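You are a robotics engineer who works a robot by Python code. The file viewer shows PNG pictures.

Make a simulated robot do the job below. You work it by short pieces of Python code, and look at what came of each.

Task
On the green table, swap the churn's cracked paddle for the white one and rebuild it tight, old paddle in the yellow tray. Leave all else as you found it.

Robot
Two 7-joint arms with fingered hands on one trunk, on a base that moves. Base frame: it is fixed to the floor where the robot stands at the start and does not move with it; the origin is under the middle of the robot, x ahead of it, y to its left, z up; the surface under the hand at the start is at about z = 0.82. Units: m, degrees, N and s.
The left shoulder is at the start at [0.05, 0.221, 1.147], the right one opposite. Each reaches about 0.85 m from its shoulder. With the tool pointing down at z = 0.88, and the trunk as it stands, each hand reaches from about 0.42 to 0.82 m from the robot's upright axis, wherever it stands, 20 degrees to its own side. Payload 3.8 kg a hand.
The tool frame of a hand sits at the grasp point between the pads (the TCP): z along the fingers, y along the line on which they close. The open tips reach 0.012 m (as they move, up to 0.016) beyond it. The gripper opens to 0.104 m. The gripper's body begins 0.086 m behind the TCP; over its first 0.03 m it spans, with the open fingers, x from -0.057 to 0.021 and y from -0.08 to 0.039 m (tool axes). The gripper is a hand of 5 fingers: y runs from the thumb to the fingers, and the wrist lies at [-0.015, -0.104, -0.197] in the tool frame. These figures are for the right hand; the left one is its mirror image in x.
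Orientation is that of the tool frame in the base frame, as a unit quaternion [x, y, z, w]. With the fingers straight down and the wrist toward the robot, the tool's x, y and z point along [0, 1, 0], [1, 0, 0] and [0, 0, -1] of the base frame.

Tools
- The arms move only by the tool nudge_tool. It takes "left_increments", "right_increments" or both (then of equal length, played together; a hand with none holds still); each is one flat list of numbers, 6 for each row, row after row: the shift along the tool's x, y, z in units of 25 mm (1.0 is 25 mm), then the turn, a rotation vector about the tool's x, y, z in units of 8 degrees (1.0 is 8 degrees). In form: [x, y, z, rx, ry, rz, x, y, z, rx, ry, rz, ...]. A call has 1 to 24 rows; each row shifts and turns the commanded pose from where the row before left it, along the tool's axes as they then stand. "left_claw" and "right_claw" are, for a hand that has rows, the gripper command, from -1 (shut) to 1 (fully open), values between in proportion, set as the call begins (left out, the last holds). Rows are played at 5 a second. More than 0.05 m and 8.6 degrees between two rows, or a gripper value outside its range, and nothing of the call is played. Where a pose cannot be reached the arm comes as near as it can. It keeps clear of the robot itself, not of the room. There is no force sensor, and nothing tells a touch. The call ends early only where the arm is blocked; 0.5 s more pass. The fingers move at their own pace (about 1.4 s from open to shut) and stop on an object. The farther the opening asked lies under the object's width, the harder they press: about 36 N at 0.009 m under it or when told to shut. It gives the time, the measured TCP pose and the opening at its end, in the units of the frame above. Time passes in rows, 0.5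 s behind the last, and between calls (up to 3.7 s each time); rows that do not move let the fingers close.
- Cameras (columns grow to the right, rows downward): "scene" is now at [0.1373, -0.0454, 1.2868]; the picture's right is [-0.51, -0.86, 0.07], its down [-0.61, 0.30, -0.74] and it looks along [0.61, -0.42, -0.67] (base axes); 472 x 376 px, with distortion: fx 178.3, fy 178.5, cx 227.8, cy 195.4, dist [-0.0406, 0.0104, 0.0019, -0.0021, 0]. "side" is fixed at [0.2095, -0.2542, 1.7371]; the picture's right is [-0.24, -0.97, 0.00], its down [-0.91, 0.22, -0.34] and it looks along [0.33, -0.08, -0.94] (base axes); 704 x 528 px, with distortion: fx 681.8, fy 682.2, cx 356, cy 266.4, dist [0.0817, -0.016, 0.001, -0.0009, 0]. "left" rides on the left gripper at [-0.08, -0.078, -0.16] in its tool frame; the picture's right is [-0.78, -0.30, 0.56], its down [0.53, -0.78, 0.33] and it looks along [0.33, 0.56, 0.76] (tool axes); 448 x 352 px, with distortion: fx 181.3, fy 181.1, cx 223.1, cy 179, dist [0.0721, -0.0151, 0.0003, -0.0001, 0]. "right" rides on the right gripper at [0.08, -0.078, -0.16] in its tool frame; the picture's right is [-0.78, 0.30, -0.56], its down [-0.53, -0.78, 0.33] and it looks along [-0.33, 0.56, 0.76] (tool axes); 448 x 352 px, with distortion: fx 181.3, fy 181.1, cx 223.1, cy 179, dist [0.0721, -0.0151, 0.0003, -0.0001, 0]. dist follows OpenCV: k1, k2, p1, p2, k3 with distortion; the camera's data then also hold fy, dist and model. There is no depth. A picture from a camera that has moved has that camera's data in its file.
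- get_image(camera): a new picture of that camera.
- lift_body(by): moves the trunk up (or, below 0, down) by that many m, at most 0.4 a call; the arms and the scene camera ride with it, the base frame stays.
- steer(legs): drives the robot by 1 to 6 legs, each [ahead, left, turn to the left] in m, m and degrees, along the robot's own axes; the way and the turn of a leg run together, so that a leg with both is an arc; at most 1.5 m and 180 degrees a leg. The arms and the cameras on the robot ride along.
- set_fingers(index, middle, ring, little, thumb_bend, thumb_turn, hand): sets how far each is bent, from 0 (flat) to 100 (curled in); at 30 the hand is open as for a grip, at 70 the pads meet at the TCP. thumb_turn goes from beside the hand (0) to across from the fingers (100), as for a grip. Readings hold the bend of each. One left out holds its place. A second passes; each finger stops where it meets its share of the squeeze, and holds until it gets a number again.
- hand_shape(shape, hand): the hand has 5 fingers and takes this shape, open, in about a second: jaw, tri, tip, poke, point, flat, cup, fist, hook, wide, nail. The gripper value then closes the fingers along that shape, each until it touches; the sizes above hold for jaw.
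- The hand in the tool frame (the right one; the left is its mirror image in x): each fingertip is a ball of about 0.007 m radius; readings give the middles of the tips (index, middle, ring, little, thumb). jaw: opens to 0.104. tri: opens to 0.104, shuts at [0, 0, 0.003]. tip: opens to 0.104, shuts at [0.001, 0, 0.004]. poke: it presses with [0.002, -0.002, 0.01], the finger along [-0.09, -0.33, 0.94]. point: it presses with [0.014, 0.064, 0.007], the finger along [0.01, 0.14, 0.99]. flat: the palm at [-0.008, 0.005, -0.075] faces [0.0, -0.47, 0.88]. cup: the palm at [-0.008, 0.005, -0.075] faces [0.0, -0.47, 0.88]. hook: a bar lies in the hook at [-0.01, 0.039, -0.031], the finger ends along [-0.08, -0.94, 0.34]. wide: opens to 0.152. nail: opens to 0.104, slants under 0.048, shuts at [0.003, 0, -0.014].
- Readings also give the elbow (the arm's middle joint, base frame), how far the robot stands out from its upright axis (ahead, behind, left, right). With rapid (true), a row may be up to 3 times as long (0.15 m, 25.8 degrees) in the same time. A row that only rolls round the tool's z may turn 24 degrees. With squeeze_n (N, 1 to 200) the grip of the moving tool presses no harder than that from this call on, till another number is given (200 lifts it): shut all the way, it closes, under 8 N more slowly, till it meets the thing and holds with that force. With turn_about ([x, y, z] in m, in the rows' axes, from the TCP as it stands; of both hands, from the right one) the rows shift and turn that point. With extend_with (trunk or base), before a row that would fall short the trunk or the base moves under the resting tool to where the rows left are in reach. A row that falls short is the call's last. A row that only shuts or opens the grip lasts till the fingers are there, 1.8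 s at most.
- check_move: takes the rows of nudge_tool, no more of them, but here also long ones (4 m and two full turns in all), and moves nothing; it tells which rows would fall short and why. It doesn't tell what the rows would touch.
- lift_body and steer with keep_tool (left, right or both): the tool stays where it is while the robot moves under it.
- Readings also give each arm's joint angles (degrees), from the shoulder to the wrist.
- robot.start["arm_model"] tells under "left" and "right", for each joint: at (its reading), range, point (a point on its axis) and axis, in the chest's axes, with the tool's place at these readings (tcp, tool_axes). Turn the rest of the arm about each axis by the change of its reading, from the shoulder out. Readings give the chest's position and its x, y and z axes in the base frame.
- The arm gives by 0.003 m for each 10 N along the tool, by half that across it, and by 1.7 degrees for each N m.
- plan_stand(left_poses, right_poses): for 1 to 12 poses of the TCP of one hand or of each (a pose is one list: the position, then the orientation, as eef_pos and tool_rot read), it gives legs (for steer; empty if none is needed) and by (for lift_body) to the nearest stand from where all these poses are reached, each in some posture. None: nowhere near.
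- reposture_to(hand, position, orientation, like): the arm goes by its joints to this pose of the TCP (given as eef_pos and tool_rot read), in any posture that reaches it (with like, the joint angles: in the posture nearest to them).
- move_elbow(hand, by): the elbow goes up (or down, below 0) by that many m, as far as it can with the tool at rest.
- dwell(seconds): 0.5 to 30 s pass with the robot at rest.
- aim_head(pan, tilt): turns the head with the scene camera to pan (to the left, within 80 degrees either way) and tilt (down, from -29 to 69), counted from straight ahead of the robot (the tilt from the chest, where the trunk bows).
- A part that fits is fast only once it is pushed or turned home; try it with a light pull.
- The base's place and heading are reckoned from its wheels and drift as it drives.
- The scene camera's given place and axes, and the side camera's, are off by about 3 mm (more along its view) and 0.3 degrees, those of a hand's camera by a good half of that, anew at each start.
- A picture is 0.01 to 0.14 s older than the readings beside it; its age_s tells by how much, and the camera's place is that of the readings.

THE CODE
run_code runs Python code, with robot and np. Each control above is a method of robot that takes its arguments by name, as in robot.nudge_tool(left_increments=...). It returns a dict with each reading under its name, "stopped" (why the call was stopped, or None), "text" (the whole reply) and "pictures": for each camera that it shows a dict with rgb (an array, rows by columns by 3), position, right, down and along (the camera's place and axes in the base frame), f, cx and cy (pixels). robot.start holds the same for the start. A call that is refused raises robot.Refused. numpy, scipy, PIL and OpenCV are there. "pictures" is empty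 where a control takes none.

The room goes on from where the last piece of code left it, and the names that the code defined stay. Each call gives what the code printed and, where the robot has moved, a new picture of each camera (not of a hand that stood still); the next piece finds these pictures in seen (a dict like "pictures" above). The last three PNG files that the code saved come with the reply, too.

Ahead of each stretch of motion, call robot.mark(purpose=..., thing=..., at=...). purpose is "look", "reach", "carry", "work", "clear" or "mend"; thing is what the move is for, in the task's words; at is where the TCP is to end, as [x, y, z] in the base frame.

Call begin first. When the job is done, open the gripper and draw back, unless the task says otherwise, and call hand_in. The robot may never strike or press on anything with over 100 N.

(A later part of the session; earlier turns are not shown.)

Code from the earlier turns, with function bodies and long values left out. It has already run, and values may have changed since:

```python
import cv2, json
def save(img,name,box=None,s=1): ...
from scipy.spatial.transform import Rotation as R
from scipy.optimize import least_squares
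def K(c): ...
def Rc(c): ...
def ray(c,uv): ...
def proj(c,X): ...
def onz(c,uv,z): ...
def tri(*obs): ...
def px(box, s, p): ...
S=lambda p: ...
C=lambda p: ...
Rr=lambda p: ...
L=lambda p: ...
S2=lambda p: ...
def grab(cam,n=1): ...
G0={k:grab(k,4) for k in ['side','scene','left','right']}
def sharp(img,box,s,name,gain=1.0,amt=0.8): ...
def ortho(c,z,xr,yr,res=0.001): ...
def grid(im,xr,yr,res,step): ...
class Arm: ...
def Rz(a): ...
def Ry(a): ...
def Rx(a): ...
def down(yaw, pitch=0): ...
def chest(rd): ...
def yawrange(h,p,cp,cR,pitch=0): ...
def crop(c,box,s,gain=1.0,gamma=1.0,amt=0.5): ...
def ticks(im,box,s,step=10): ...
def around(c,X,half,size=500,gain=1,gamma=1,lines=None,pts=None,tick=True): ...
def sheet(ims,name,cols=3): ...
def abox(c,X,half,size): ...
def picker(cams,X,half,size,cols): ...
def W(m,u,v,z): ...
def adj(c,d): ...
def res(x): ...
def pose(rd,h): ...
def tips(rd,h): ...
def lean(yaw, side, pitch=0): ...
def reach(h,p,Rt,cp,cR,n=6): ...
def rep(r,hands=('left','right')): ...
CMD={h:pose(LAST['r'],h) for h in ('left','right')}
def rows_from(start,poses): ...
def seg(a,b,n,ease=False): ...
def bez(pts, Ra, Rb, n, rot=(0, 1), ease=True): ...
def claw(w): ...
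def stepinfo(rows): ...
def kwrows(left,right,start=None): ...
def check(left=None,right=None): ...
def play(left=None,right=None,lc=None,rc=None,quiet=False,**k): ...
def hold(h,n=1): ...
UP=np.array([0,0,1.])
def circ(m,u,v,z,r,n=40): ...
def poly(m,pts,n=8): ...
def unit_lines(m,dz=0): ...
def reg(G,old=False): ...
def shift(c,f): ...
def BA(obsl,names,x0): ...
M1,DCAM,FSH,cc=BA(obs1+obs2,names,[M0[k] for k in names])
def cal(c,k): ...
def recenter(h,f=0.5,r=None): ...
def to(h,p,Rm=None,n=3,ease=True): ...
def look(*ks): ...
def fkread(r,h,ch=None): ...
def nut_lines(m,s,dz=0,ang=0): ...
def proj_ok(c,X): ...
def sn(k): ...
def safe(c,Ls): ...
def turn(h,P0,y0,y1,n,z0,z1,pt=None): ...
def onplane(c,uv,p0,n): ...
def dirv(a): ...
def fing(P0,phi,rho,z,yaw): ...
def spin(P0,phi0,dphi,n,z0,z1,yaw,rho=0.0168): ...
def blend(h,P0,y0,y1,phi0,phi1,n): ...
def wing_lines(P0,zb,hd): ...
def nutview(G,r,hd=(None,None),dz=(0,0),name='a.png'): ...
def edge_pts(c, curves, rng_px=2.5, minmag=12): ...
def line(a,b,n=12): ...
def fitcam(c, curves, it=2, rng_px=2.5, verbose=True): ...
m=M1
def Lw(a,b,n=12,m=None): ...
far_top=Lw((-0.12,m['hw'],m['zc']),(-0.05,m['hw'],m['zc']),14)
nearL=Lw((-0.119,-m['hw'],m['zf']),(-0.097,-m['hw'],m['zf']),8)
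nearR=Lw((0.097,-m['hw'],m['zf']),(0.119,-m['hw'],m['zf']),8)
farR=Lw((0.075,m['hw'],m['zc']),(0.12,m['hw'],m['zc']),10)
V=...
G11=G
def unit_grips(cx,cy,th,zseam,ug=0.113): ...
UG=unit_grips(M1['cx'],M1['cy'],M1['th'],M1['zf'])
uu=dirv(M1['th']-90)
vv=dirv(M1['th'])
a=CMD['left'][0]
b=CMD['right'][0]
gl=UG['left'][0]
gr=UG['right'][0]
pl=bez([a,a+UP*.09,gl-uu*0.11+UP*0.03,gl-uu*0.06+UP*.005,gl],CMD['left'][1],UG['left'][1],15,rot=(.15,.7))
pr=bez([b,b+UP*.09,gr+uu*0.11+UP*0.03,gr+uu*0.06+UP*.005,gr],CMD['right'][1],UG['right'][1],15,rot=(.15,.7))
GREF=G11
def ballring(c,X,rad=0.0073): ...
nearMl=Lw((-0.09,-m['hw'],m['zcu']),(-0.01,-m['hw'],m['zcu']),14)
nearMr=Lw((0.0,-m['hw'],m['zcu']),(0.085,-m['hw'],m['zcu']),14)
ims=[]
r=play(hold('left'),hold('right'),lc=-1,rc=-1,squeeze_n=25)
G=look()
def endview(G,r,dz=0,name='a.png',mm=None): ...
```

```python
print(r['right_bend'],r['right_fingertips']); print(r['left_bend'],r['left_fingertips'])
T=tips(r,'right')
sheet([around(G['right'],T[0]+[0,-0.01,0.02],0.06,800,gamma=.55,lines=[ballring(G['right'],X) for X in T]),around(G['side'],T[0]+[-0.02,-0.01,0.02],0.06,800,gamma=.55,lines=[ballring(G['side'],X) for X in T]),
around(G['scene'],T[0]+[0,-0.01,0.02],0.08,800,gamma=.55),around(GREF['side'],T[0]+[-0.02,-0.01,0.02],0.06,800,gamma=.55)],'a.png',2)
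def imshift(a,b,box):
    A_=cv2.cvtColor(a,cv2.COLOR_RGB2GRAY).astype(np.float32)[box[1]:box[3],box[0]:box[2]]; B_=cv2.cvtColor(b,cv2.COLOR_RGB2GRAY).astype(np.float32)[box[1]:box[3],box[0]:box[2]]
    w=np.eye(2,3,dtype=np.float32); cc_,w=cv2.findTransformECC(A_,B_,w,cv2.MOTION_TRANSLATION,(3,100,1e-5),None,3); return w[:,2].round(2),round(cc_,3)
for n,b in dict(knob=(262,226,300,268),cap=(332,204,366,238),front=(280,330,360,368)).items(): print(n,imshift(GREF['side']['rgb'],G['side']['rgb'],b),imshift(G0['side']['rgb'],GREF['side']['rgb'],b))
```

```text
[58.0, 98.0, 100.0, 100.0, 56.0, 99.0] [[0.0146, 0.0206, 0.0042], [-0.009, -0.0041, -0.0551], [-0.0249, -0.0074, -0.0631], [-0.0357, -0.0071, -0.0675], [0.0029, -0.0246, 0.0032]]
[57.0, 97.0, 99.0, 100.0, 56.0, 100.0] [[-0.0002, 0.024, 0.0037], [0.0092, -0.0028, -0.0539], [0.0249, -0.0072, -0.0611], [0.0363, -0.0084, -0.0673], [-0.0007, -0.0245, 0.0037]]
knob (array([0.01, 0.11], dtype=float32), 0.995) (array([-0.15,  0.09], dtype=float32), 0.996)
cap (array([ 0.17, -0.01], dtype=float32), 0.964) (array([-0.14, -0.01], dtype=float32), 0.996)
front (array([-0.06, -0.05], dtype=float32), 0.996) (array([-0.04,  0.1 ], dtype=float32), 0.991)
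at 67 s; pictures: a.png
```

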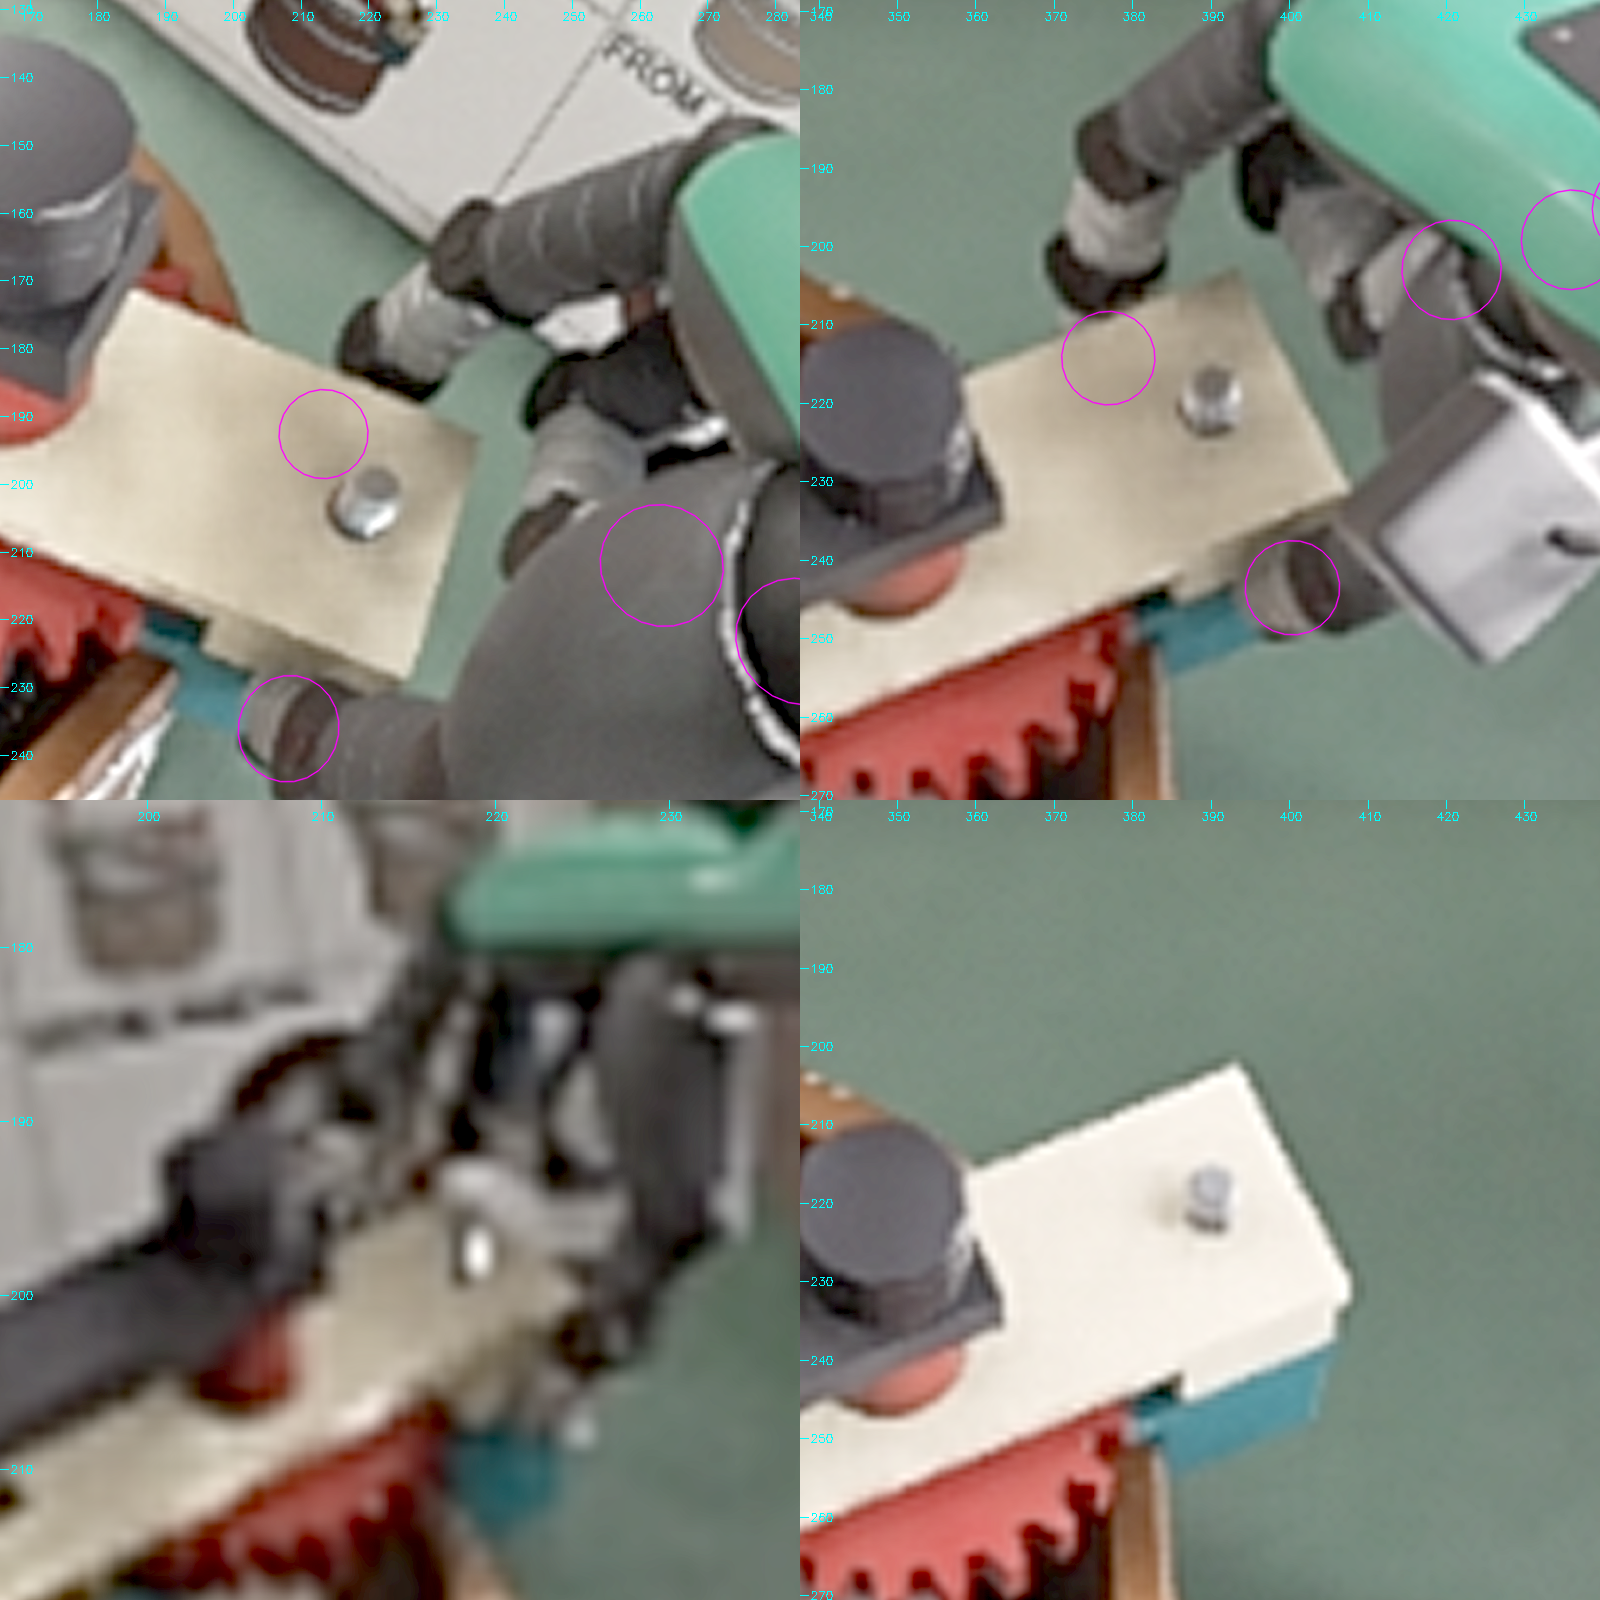

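```python
robot.mark(purpose='mend',thing="right pinch on the bridge's end",at=CMD['right'][0].round(4).tolist())
r=play(None,to('right',CMD['right'][0]+uu*0.0-vv*0.0008-UP*0.0005,None,1),rc=claw(0.05))
print(((tips(r,'right')[[0,4]]-[M1['cx'],M1['cy'],M1['zf']])@np.c_[uu,vv,UP]).round(4))
r=play(hold('left'),hold('right'),lc=-1,rc=-1,squeeze_n=14)
for h in('left','right'): print(h,((tips(r,h)[[0,4]]-[M1['cx'],M1['cy'],M1['zf']])@np.c_[uu,vv,UP]).round(4))
```

```text
t 68.2 stopped None
  right cmd [ 0.5192 -0.3751  0.9695] err mm [-0.6  0.  -0.6] deg [ 0.2 -0.1  0. ] open 0.0534 q [34, 67, -33, 102, 80, -52, 17] tips [0.0032, 0.0335, 0.0044] [0.0012, -0.0332, 0.0028]
[[ 0.1065  0.0316 -0.0007]
 [ 0.109  -0.0351 -0.0018]]
t 70.4 stopped None
  left cmd [ 0.4811 -0.1545  0.9693] err mm [ 0.7 -0.5  0.6] deg [ 0.  -0.1 -0. ] open 0.0334 q [79, 27, -90, 110, 34, -75, 106] tips [-0.0002, 0.0242, 0.0044] [-0.0015, -0.0247, 0.0024]
  right cmd [ 0.5192 -0.3751  0.9695] err mm [ 0.6 -1.2  0.2] deg [ 0.2 -0.1  0. ] open 0.0355 q [34, 67, -33, 102, 80, -52, 17] tips [-0.0002, 0.024, 0.0045] [0.0002, -0.0235, 0.0027]
left [[-1.104e-01  2.480e-02 -1.000e-03]
 [-1.098e-01 -2.410e-02 -1.000e-04]]
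right [[ 0.1111  0.0231 -0.0015]
 [ 0.1114 -0.0244 -0.001 ]]
at 70 s; pictures: scene, side
```

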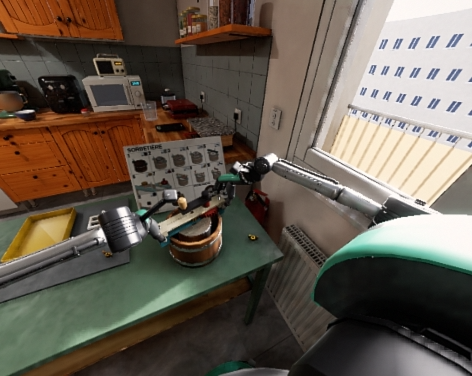

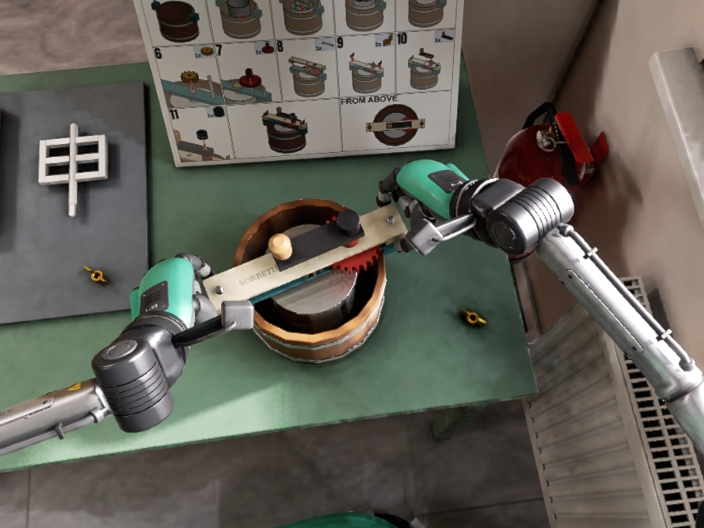

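```python
UGRIP=dict(CMD); GU0=look()
robot.mark(purpose='carry',thing="the bridge with its gears, cover and crank (lift off the studs)",at=(CMD['left'][0]+UP*.055).round(4).tolist())
def both(d,n,ease=False): return to('left',CMD['left'][0]+d,None,n,ease),to('right',CMD['right'][0]+d,None,n,ease)
r=play(*both(UP*0.007,4))
G=look(); endview(G,r,0.007)
for n,b in dict(knob=(262,226,300,268),cap=(332,204,366,238),front=(280,330,360,368),lid=(290,300,350,325)).items(): print(n,imshift(GU0['side']['rgb'],G['side']['rgb'],b))
```

```text
t 71.5 stopped None
  left cmd [ 0.4811 -0.1545  0.9763] err mm [-0.5  0.1 -1.4] deg [ 0.  -0.1 -0. ] open 0.0333 q [79, 27, -90, 110, 35, -76, 106] tips [0.0015, 0.0235, 0.004] [0.0003, -0.0243, 0.0031]
  right cmd [ 0.5192 -0.3751  0.9765] err mm [ 1.2 -0.9  0.1] deg [ 0.2 -0.1  0. ] open 0.0341 q [35, 68, -33, 102, 80, -52, 17] tips [0.0003, 0.0217, 0.0035] [0.0008, -0.0241, 0.0033]
knob (array([ 0.15, -0.3 ], dtype=float32), 0.997)
cap (array([ 0.16, -0.13], dtype=float32), 0.988)
front (array([0.05, 0.  ], dtype=float32), 0.999)
lid (array([-0.01, -0.03], dtype=float32), 1.0)
at 72 s; pictures: scene, right, left, side, a.png
```

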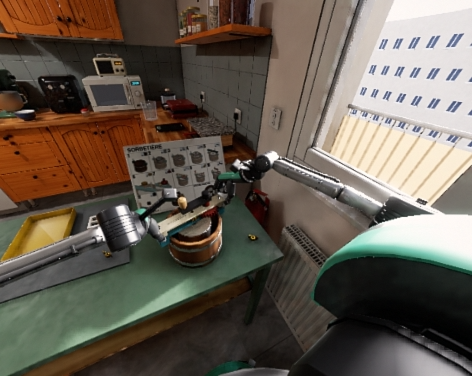

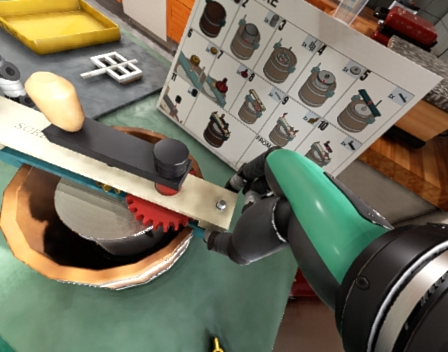

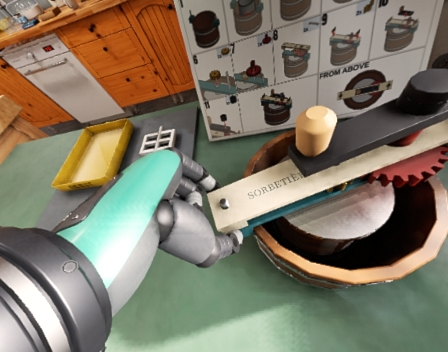

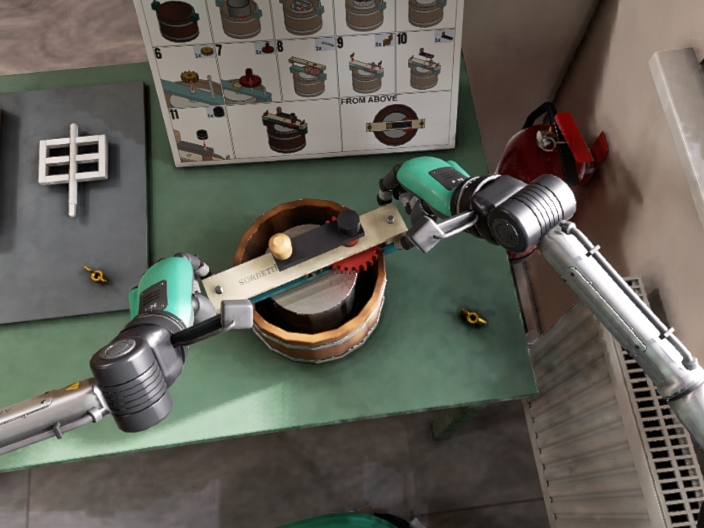

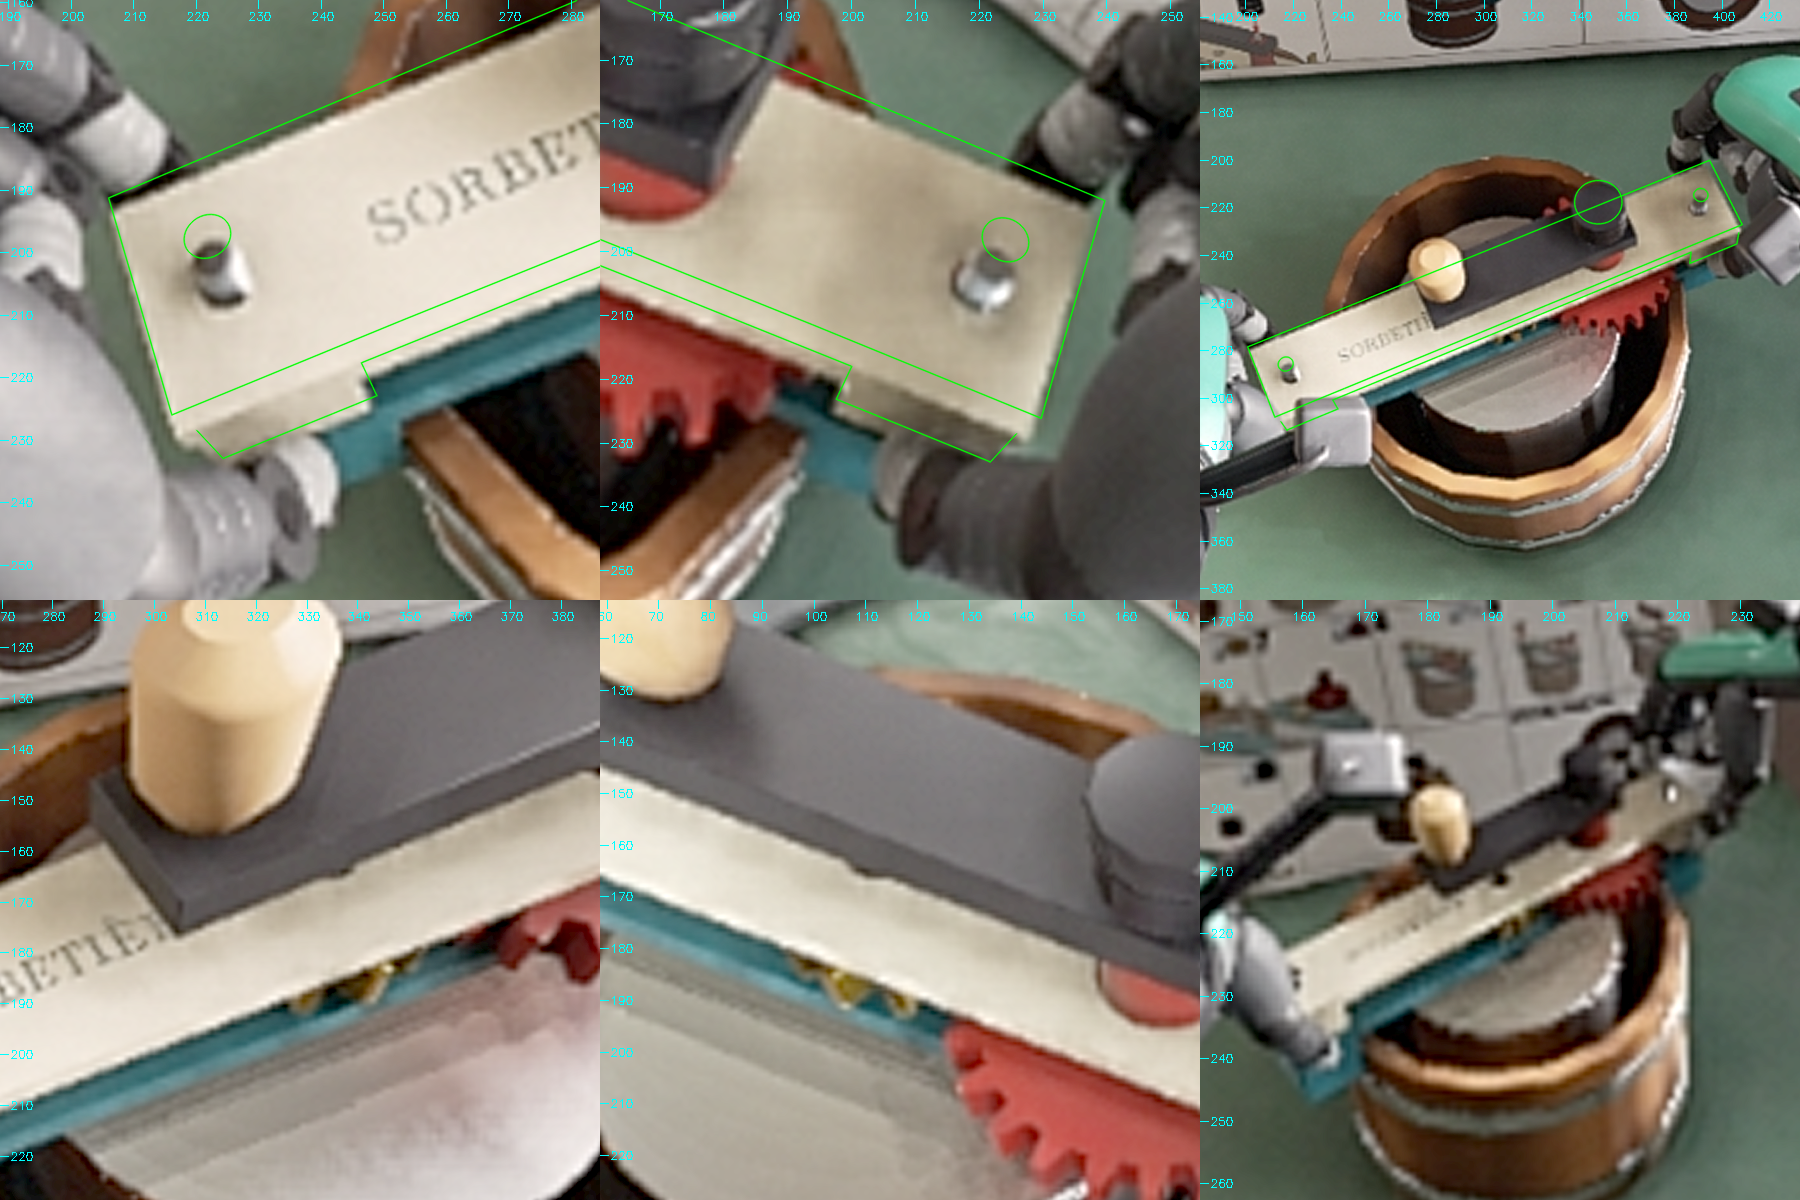

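```python
GU1=G
print('expected px for 7mm',proj(G['side'],[0.496,-0.236,1.065])-proj(G['side'],[0.496,-0.236,1.058]))
ims=[]
for GG in (GU0,GU1):
    for h,box in(('left',(200,185,270,255)),('right',(178,185,248,255))):
        ims.append(ticks(crop(GG[h],box,10,gamma=.65),box,10))
sheet(ims,'a.png',2)
for h,bs in(('left',dict(text=(245,175,300,200),stud=(214,192,234,212),tub=(280,255,380,290))),('right',dict(stud=(208,192,230,214),cap=(148,135,190,165),tub=(60,255,160,290)))):
    for n,b in bs.items(): print(h,n,imshift(GU0[h]['rgb'],GU1[h]['rgb'],b))
c=GU0['left']; 
for X in (W(M1,-.108,0,1.0),W(M1,-.06,0,.99),W(M1,-.02,-.085,.94)): print(proj(c,X).round(1),(proj(c,X-UP*.007)-proj(c,X)).round(2))
c=GU0['right']; 
for X in (W(M1,.108,0,1.0),W(M1,.054,0,1.04),W(M1,.02,-.085,.94)): print(proj(c,X).round(1),(proj(c,X-UP*.007)-proj(c,X)).round(2))
print(r['left_bend'],r['right_bend'],r['text'][-300:])
```

```text
expected px for 7mm [[-0.72946605 -2.46962465]]
left text (array([0.08, 0.66], dtype=float32), 0.99)
left stud (array([0.79, 0.7 ], dtype=float32), 0.967)
left tub (array([-1.04, -0.37], dtype=float32), 0.995)
right stud (array([-3.17,  2.03], dtype=float32), 0.618)
right cap (array([-0.79,  5.79], dtype=float32), 0.939)
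right tub (array([0.5 , 1.25], dtype=float32), 0.991)
[[222.6 199.4]] [[1.98 3.15]]
[[272.1 184.5]] [[0.35 3.53]]
[[365.7 273.4]] [[-2.85  0.83]]
[[224.6 198.1]] [[-1.96  3.14]]
[[171.3 146.3]] [[-0.25  6.11]]
[[ 84.1 270.9]] [[2.72 0.89]]
[57.0, 100.0, 100.0, 100.0, 56.0, 100.0] [59.0, 100.0, 100.0, 100.0, 57.0, 100.0] 0.0]
trunk travel left (down, up): [-0.305, 0.151]
robot x, y, heading: [-0.0005, -0.0966, 0.1]
stands out: [0.568, 0.316, 0.378, 0.559]
chest position: [-0.0117, -0.0974, 1.2361]
chest axes: [[0.9981, 0.0014, -0.0616], [-0.0014, 1.0, 0.0002], [0.0616, -0.0001, 0.9981]]
head pan, tilt: [-30.8, 35.3]
at 72 s; pictures: a.png
```

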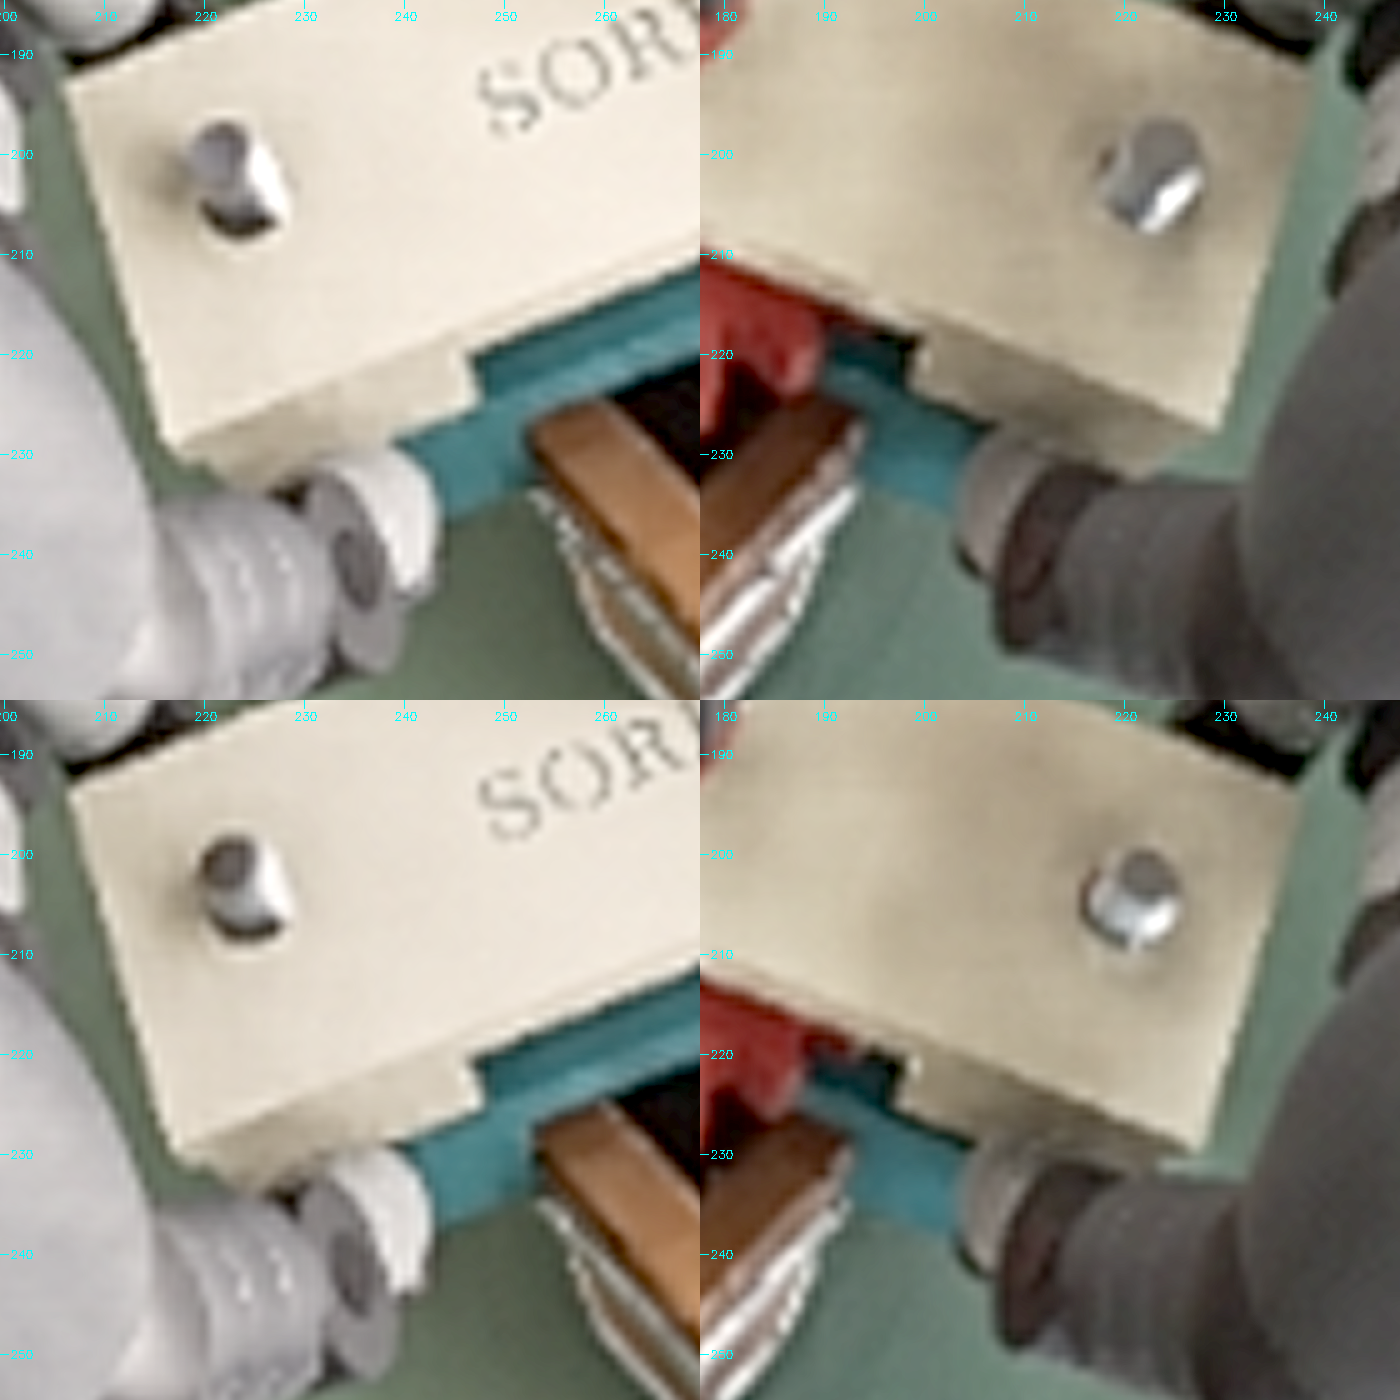

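```python
# board plane from its corners
b_bl=tri((V['s0'],px((130,0),4,(185,667))),(V['l0'],L((460,712))[1]),(V['l2'],np.array([261.,162.])),(V['r2'],np.array([101.8,54.5])))
b_br=tri((V['s0'],px((130,0),4,(1300,592))),(V['r3'],np.array([194.,149.5])),(V['r2'],np.array([217.,162.])))
b_tl=tri((V['l0'],L((157,95))[1]),(V['l2'],np.array([196.,55.5])),(shift(cal(G0['scene'],'scene'),FSH),C((65,103))[1]))
print(b_bl,b_br,b_tl)
BP0=b_bl[0]; e1=b_br[0]-BP0; e2=b_tl[0]-BP0; BN=np.cross(e1,e2); BN/=np.linalg.norm(BN); BE=(e1,e2)
def gray(c): return cv2.cvtColor(c['rgb'],cv2.COLOR_RGB2GRAY)
def track(ca,cb,X,win=11,guess=True):
    pa=proj(ca,X).astype(np.float32); pb=(proj(cb,X) if guess is True else proj(cb,guess)).astype(np.float32)
    A_=gray(ca); B_=gray(cb); B_=np.clip(B_.astype(float)*A_.mean()/B_.mean(),0,255).astype(np.uint8)
    q,st,err=cv2.calcOpticalFlowPyrLK(A_,B_,pa,pb.copy(),winSize=(win,win),maxLevel=1,flags=cv2.OPTFLOW_USE_INITIAL_FLOW,criteria=(3,50,0.003))
    return q,(st.ravel()==1)&(err.ravel()<14)
def handmask(h):
    mk=np.full((352,448),255,np.uint8); pl=np.array([(0,215),(60,215),(130,150),(185,140),(235,175),(262,260),(200,290),(130,352),(0,352)])
    if h=='right': pl=np.c_[447-pl[:,0],pl[:,1]]
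    cv2.fillPoly(mk,[pl.astype(np.int32)],0); return mk
def static_pts(c,h):
    pts=cv2.goodFeaturesToTrack(gray(c),400,0.02,6,mask=handmask(h))[:,0]; out=[]
    for p in pts:
        X=onplane(c,p.astype(float),BP0,BN); ab=np.linalg.lstsq(np.c_[BE[0],BE[1]],X-BP0,rcond=None)[0]
        if 0.0<ab[0]<1 and 0.0<ab[1]<1: out.append(X)
    return np.array(out)
def relpose(ca,cb,X,prior=0.003):
    q,ok=track(ca,cb,X)
    o=least_squares(lambda d:np.r_[(proj(adj(cb,d),X[ok])-q[ok]).ravel()/0.15,d/np.r_[[prior]*3,[np.radians(.3)]*3]],np.zeros(6),loss='cauchy',x_scale=1e-3)
    return adj(cb,o.x),ok.sum(),np.median(np.abs(o.fun[:-6]*.15))
def tcp_from_cam(c,c_ref,tcp_ref): return c['position']+Rc(c).T@Rc(c_ref)@(tcp_ref-c_ref['position'])
rim=np.array([W(M1,0.09*np.cos(a),0.09*np.sin(a),0.945) for a in np.radians(np.arange(200,341,10))])
for h in('left','right'):
    ca,cb=GU0[h],GU1[h]; X=np.vstack([static_pts(ca,h),rim]); c2,n_,e_=relpose(ca,cb,X)
    print(h,n_,round(e_,2),'tcp moved mm',((tcp_from_cam(c2,ca,UGRIP[h][0])-UGRIP[h][0])*1000).round(1),'rot',np.degrees(R.from_matrix(Rc(c2).T@Rc(ca)).as_rotvec()).round(2))
    s=-1 if h=='left' else 1
    for nme,P_ in dict(corner=W(M1,s*M1['hl'],M1['hw'],M1['zc']),foot=W(M1,s*M1['fi'],-M1['hw'],M1['zf']),footup=W(M1,s*M1['fi'],-M1['hw'],M1['zcu']),text=W(M1,-0.06,0,M1['zc']),pinion=W(M1,0,-0.019,0.973),gear=W(M1,0.054,-0.037,0.978),knob=W(M1,-0.03,0,1.055),cap=W(M1,.054,0,1.041)).items():
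        q,ok=track(ca,c2,P_[None],win=9); g=(proj(c2,P_+UP*.001)-proj(c2,P_))[0]; d=q[0]-proj(c2,P_)[0]
        print('   ',nme,ok[0],'dz mm %.1f'%(d@g/(g@g)),'cross px %.1f'%((d[0]*g[1]-d[1]*g[0])/np.linalg.norm(g)))
```

```text
(array([ 0.7506, -0.1094,  0.8237]), array([ 0.4, -0.3, -0.1,  0.4, -0.1,  0. , -0.3, -0.1])) (array([ 0.6823, -0.5233,  0.8231]), array([ 0. ,  0.2,  0.3, -0.8, -0.7,  0.2])) (array([ 0.9124, -0.1368,  1.0796]), array([ 0.1,  0.2,  0.3, -0.1, -0.4, -0.6]))
left 182 0.05 tcp moved mm [-0.4  0.3  4.1] rot [ 0.04  0.12 -0.04]
    corner True dz mm 2.4 cross px 0.4
    foot True dz mm 2.2 cross px 0.1
    footup True dz mm 2.0 cross px 0.2
    text True dz mm 2.4 cross px 0.3
    pinion True dz mm 0.7 cross px 0.5
    gear True dz mm 0.4 cross px -0.1
    knob True dz mm 1.8 cross px -0.7
    cap True dz mm 4.4 cross px -2.1
right 186 0.06 tcp moved mm [ 0.5 -0.1  6.7] rot [ 0.03 -0.13 -0.04]
    corner True dz mm 5.4 cross px -0.6
    foot True dz mm 0.8 cross px 0.4
    footup True dz mm 1.2 cross px 0.3
    text True dz mm 0.2 cross px 0.4
    pinion True dz mm 2.2 cross px 0.4
    gear True dz mm 1.3 cross px 0.4
    knob True dz mm 1.4 cross px 1.2
    cap True dz mm 4.9 cross px 0.6
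at 72 s; pictures: none, as the robot has not moved
```

```python
robot.mark(purpose='mend',thing="pinches on the bridge's ends",at=(UGRIP['left'][0]-UP*.001).round(4).tolist())
r=play(to('left',CMD['left'][0]-UP*.005,None,2),None)
r=play(hold('left',2)+to('left',UGRIP['left'][0]-UP*.0015,None,2),hold('right',2)+to('right',UGRIP['right'][0]-UP*.001,None,2),lc=claw(0.045),rc=claw(0.045))
r=play(hold('left'),hold('right'),lc=-1,rc=-1,squeeze_n=17)
r=play(hold('left',3),hold('right',3))
for h in('left','right'): print(h,((tips(r,h)[[0,4]]-[M1['cx'],M1['cy'],M1['zf']])@np.c_[uu,vv,UP]).round(4).tolist())
GU2=look()
for h in('left','right'):
    ca,cb=GU0[h],GU2[h]; X=np.vstack([static_pts(ca,h),rim]); c2,n_,e_=relpose(ca,cb,X)
    print(h,n_,round(e_,2),'tcp moved mm',((tcp_from_cam(c2,ca,UGRIP[h][0])-UGRIP[h][0])*1000).round(1))
for n,b in dict(knob=(262,226,300,268),cap=(332,204,366,238),front=(280,330,360,368),lid=(290,300,350,325)).items(): print(n,imshift(GU0['side']['rgb'],GU2['side']['rgb'],b))
endview(GU2,r)
```

```text
t 72.4 stopped None
  left cmd [ 0.4811 -0.1545  0.9713] err mm [ 0.   0.7 -2.4] deg [ 0.  -0.1 -0. ] open 0.0334 q [79, 27, -90, 110, 34, -75, 106] tips [0.0015, 0.0235, 0.004] [0.0003, -0.0243, 0.0031]
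t 74.5 stopped None
  left cmd [ 0.4811 -0.1545  0.9678] err mm [-0.9  1.2  0.9] deg [ 0.  -0.1  0. ] open 0.0456 q [80, 27, -91, 110, 35, -75, 107] tips [-0.0004, 0.0304, 0.0039] [-0.0005, -0.0303, 0.0029]
  right cmd [ 0.5192 -0.3751  0.9685] err mm [-0.1 -0.1  0.8] deg [ 0.1 -0.   0.1] open 0.046 q [34, 67, -33, 102, 80, -52, 17] tips [0.0005, 0.0299, 0.0044] [-0.0009, -0.0304, 0.0024]
t 75.8 stopped None
  left cmd [ 0.4811 -0.1545  0.9678] err mm [-0.5  1.1  0.7] deg [ 0.2 -0.1 -0. ] open 0.0324 q [80, 27, -91, 110, 35, -75, 107] tips [-0.0007, 0.0242, 0.0033] [-0.0002, -0.0239, 0.0028]
  right cmd [ 0.5192 -0.3751  0.9685] err mm [ 0.  -0.5  0.8] deg [ 0.1 -0.   0.1] open 0.0358 q [34, 67, -33, 102, 80, -52, 17] tips [0.0011, 0.0246, 0.0037] [-0.0008, -0.0242, 0.0032]
t 76.7 stopped None
  left cmd [ 0.4811 -0.1545  0.9678] err mm [-0.5  1.1  0.7] deg [ 0.2 -0.1 -0. ] open 0.0321 q [80, 27, -91, 110, 35, -75, 107] tips [-0.0007, 0.0242, 0.0033] [0.0004, -0.0239, 0.0026]
  right cmd [ 0.5192 -0.3751  0.9685] err mm [ 0.  -0.5  0.8] deg [ 0.1 -0.  -0. ] open 0.0355 q [34, 67, -33, 102, 80, -52, 17] tips [0.0011, 0.0246, 0.0037] [-0.0008, -0.0242, 0.0032]
left [[-0.1121, 0.0239, -0.0012], [-0.1134, -0.0242, -0.0023]]
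right [[0.1094, 0.0232, -0.0007], [0.1113, -0.0255, -0.0022]]
left 183 0.04 tcp moved mm [-1.2  0.7 -0.7]
right 187 0.03 tcp moved mm [-0.7 -0.2 -1. ]
knob (array([-0.48,  0.43], dtype=float32), 0.987)
cap (array([-0.35,  0.29], dtype=float32), 0.99)
front (array([-0.02, -0.01], dtype=float32), 1.0)
lid (array([0.01, 0.01], dtype=float32), 1.0)
at 77 s; pictures: scene, right, left, side, a.png
```

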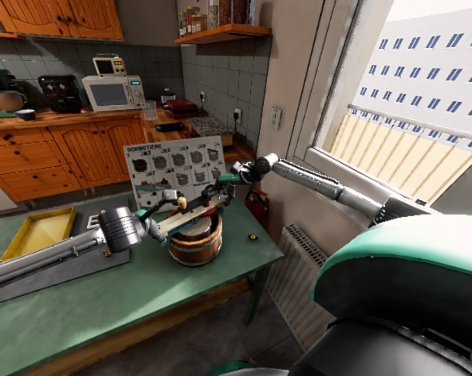

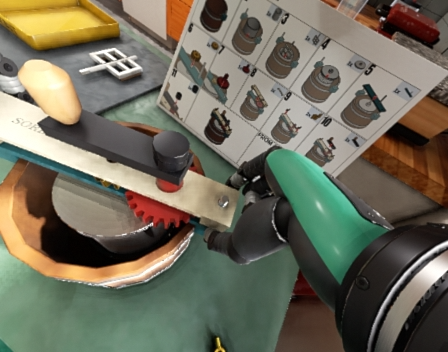

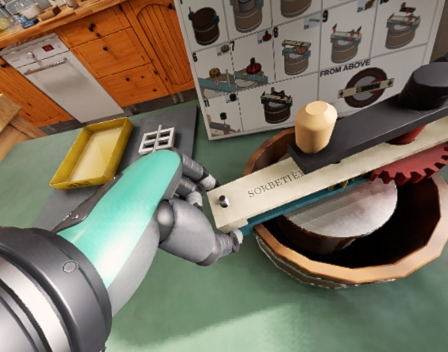

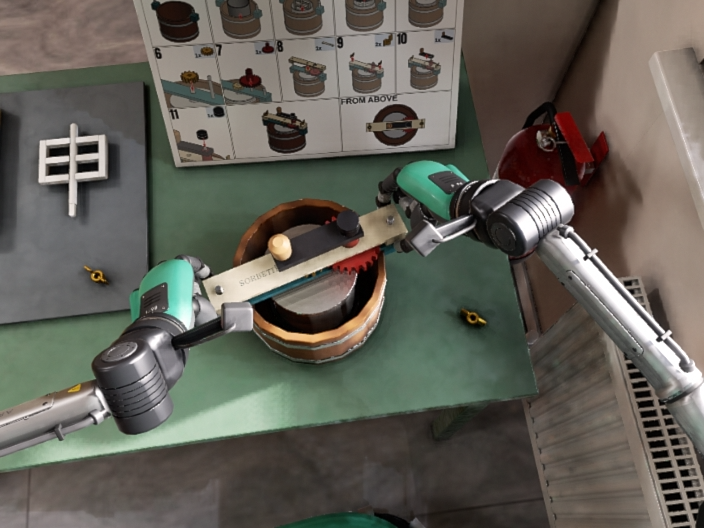

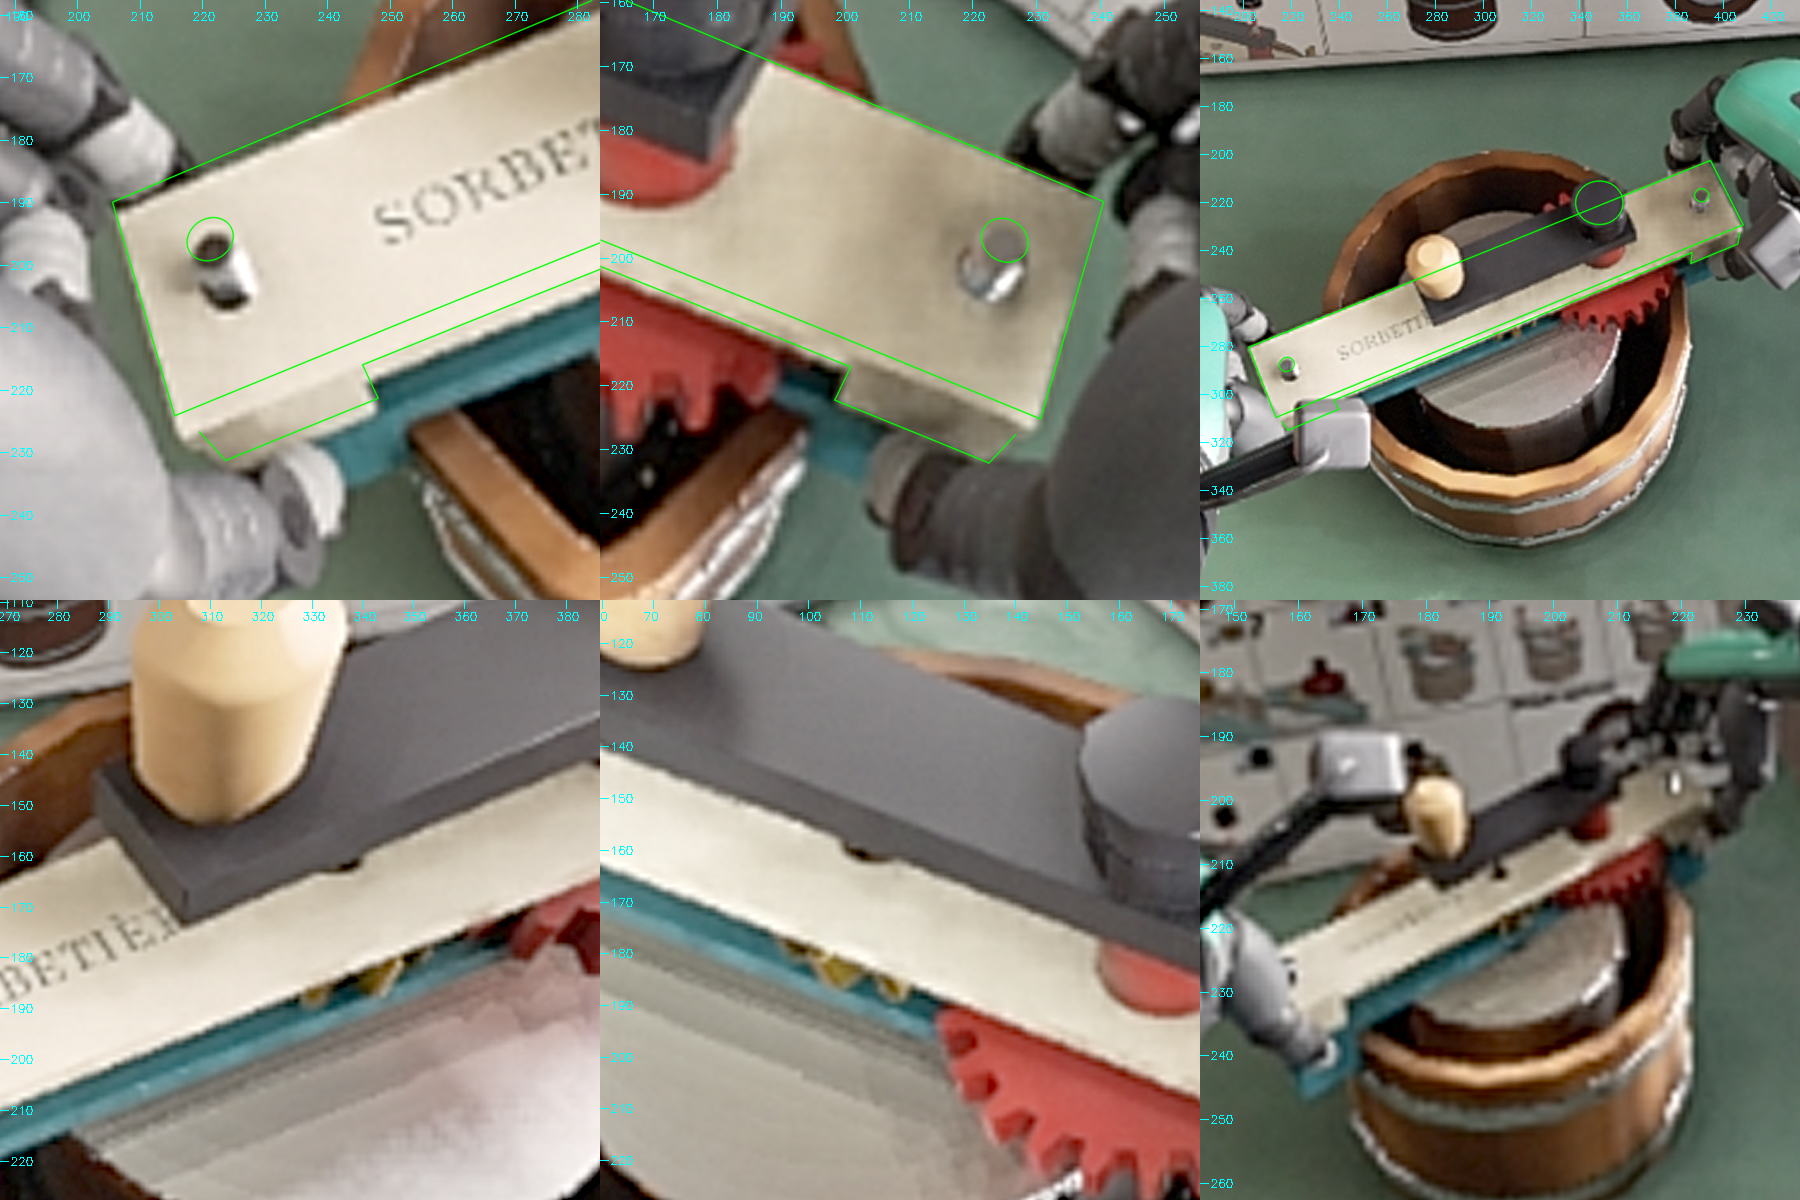

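```python
UGRIP=dict(CMD)
def measure(Ga,Gb,ref):
    for h in('left','right'):
        ca,cb=Ga[h],Gb[h]; X=np.vstack([static_pts(ca,h),rim]); c2,n_,e_=relpose(ca,cb,X)
        s=-1 if h=='left' else 1; out={}
        for nme,P_ in dict(foot=W(M1,s*M1['fi'],-M1['hw'],M1['zf']),footup=W(M1,s*M1['fi'],-M1['hw'],M1['zcu']),near=W(M1,s*M1['hl'],-M1['hw'],M1['zcu']),text=W(M1,-0.06,0,M1['zc']),pinion=W(M1,0,-0.019,0.973),gear=W(M1,0.054,-0.037,0.978),crank=W(M1,0.068,-0.012,1.015)).items():
            q,ok=track(ca,c2,P_[None],win=7,guess=P_[None]+UP*DZG); g=(proj(c2,P_+UP*.001)-proj(c2,P_))[0]; d=q[0]-proj(c2,P_)[0]
            out[nme]=round(d@g/(g@g),1)
        print(h,'tcp moved mm',((tcp_from_cam(c2,ca,ref[h][0])-ref[h][0])*1000).round(1),out)
    for n,b in dict(knob=(262,226,300,268),cap=(332,204,366,238),front=(280,330,360,368),lid=(290,305,350,325)).items():
        try: print(n,imshift(Ga['side']['rgb'],Gb['side']['rgb'],b),end='; ')
        except Exception as e: print(n,'-',end='; ')
robot.mark(purpose='carry',thing="the bridge with its gears, cover and crank (lift off the studs)",at=(CMD['left'][0]+UP*.055).round(4).tolist())
r=play(*both(UP*0.005,4))
G=look(); GU3=G; DZG=0.002; measure(GU2,G,UGRIP)
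ims=[]
for GG in (GU2,G):
    for h,box in(('left',(200,185,270,255)),('right',(178,185,248,255))):
        ims.append(ticks(crop(GG[h],box,10,gamma=.65),box,10))
sheet(ims,'a.png',2)
```

```text
t 78.0 stopped None
  left cmd [ 0.4811 -0.1545  0.9728] err mm [-0.2  0.6 -1.4] deg [-0.   0.1  0.1] open 0.0312 q [80, 27, -90, 110, 35, -75, 107] tips [0.0006, 0.0249, 0.0036] [0.001, -0.0247, 0.0023]
  right cmd [ 0.5192 -0.3751  0.9735] err mm [ 0.  -1.2 -3. ] deg [0.1 0.1 0.1] open 0.0342 q [34, 68, -33, 102, 80, -52, 17] tips [0.0011, 0.0246, 0.0037] [-0.0008, -0.0242, 0.0032]
left tcp moved mm [ 0.3 -0.2  3.2] {'foot': np.float64(1.8), 'footup': np.float64(2.1), 'near': np.float64(2.4), 'text': np.float64(1.1), 'pinion': np.float64(0.9), 'gear': np.float64(0.6), 'crank': np.float64(1.6)}
right tcp moved mm [-0.4 -0.2  1.7] {'foot': np.float64(-0.5), 'footup': np.float64(-0.0), 'near': np.float64(0.6), 'text': np.float64(1.0), 'pinion': np.float64(0.9), 'gear': np.float64(-0.9), 'crank': np.float64(0.4)}
knob (array([ 0.34, -0.36], dtype=float32), 0.996); cap (array([0.2 , 0.09], dtype=float32), 0.986); front (array([-0.01,  0.01], dtype=float32), 1.0); lid (array([-0.03, -0.  ], dtype=float32), 1.0);
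at 78 s; pictures: scene, left, side, a.png
```

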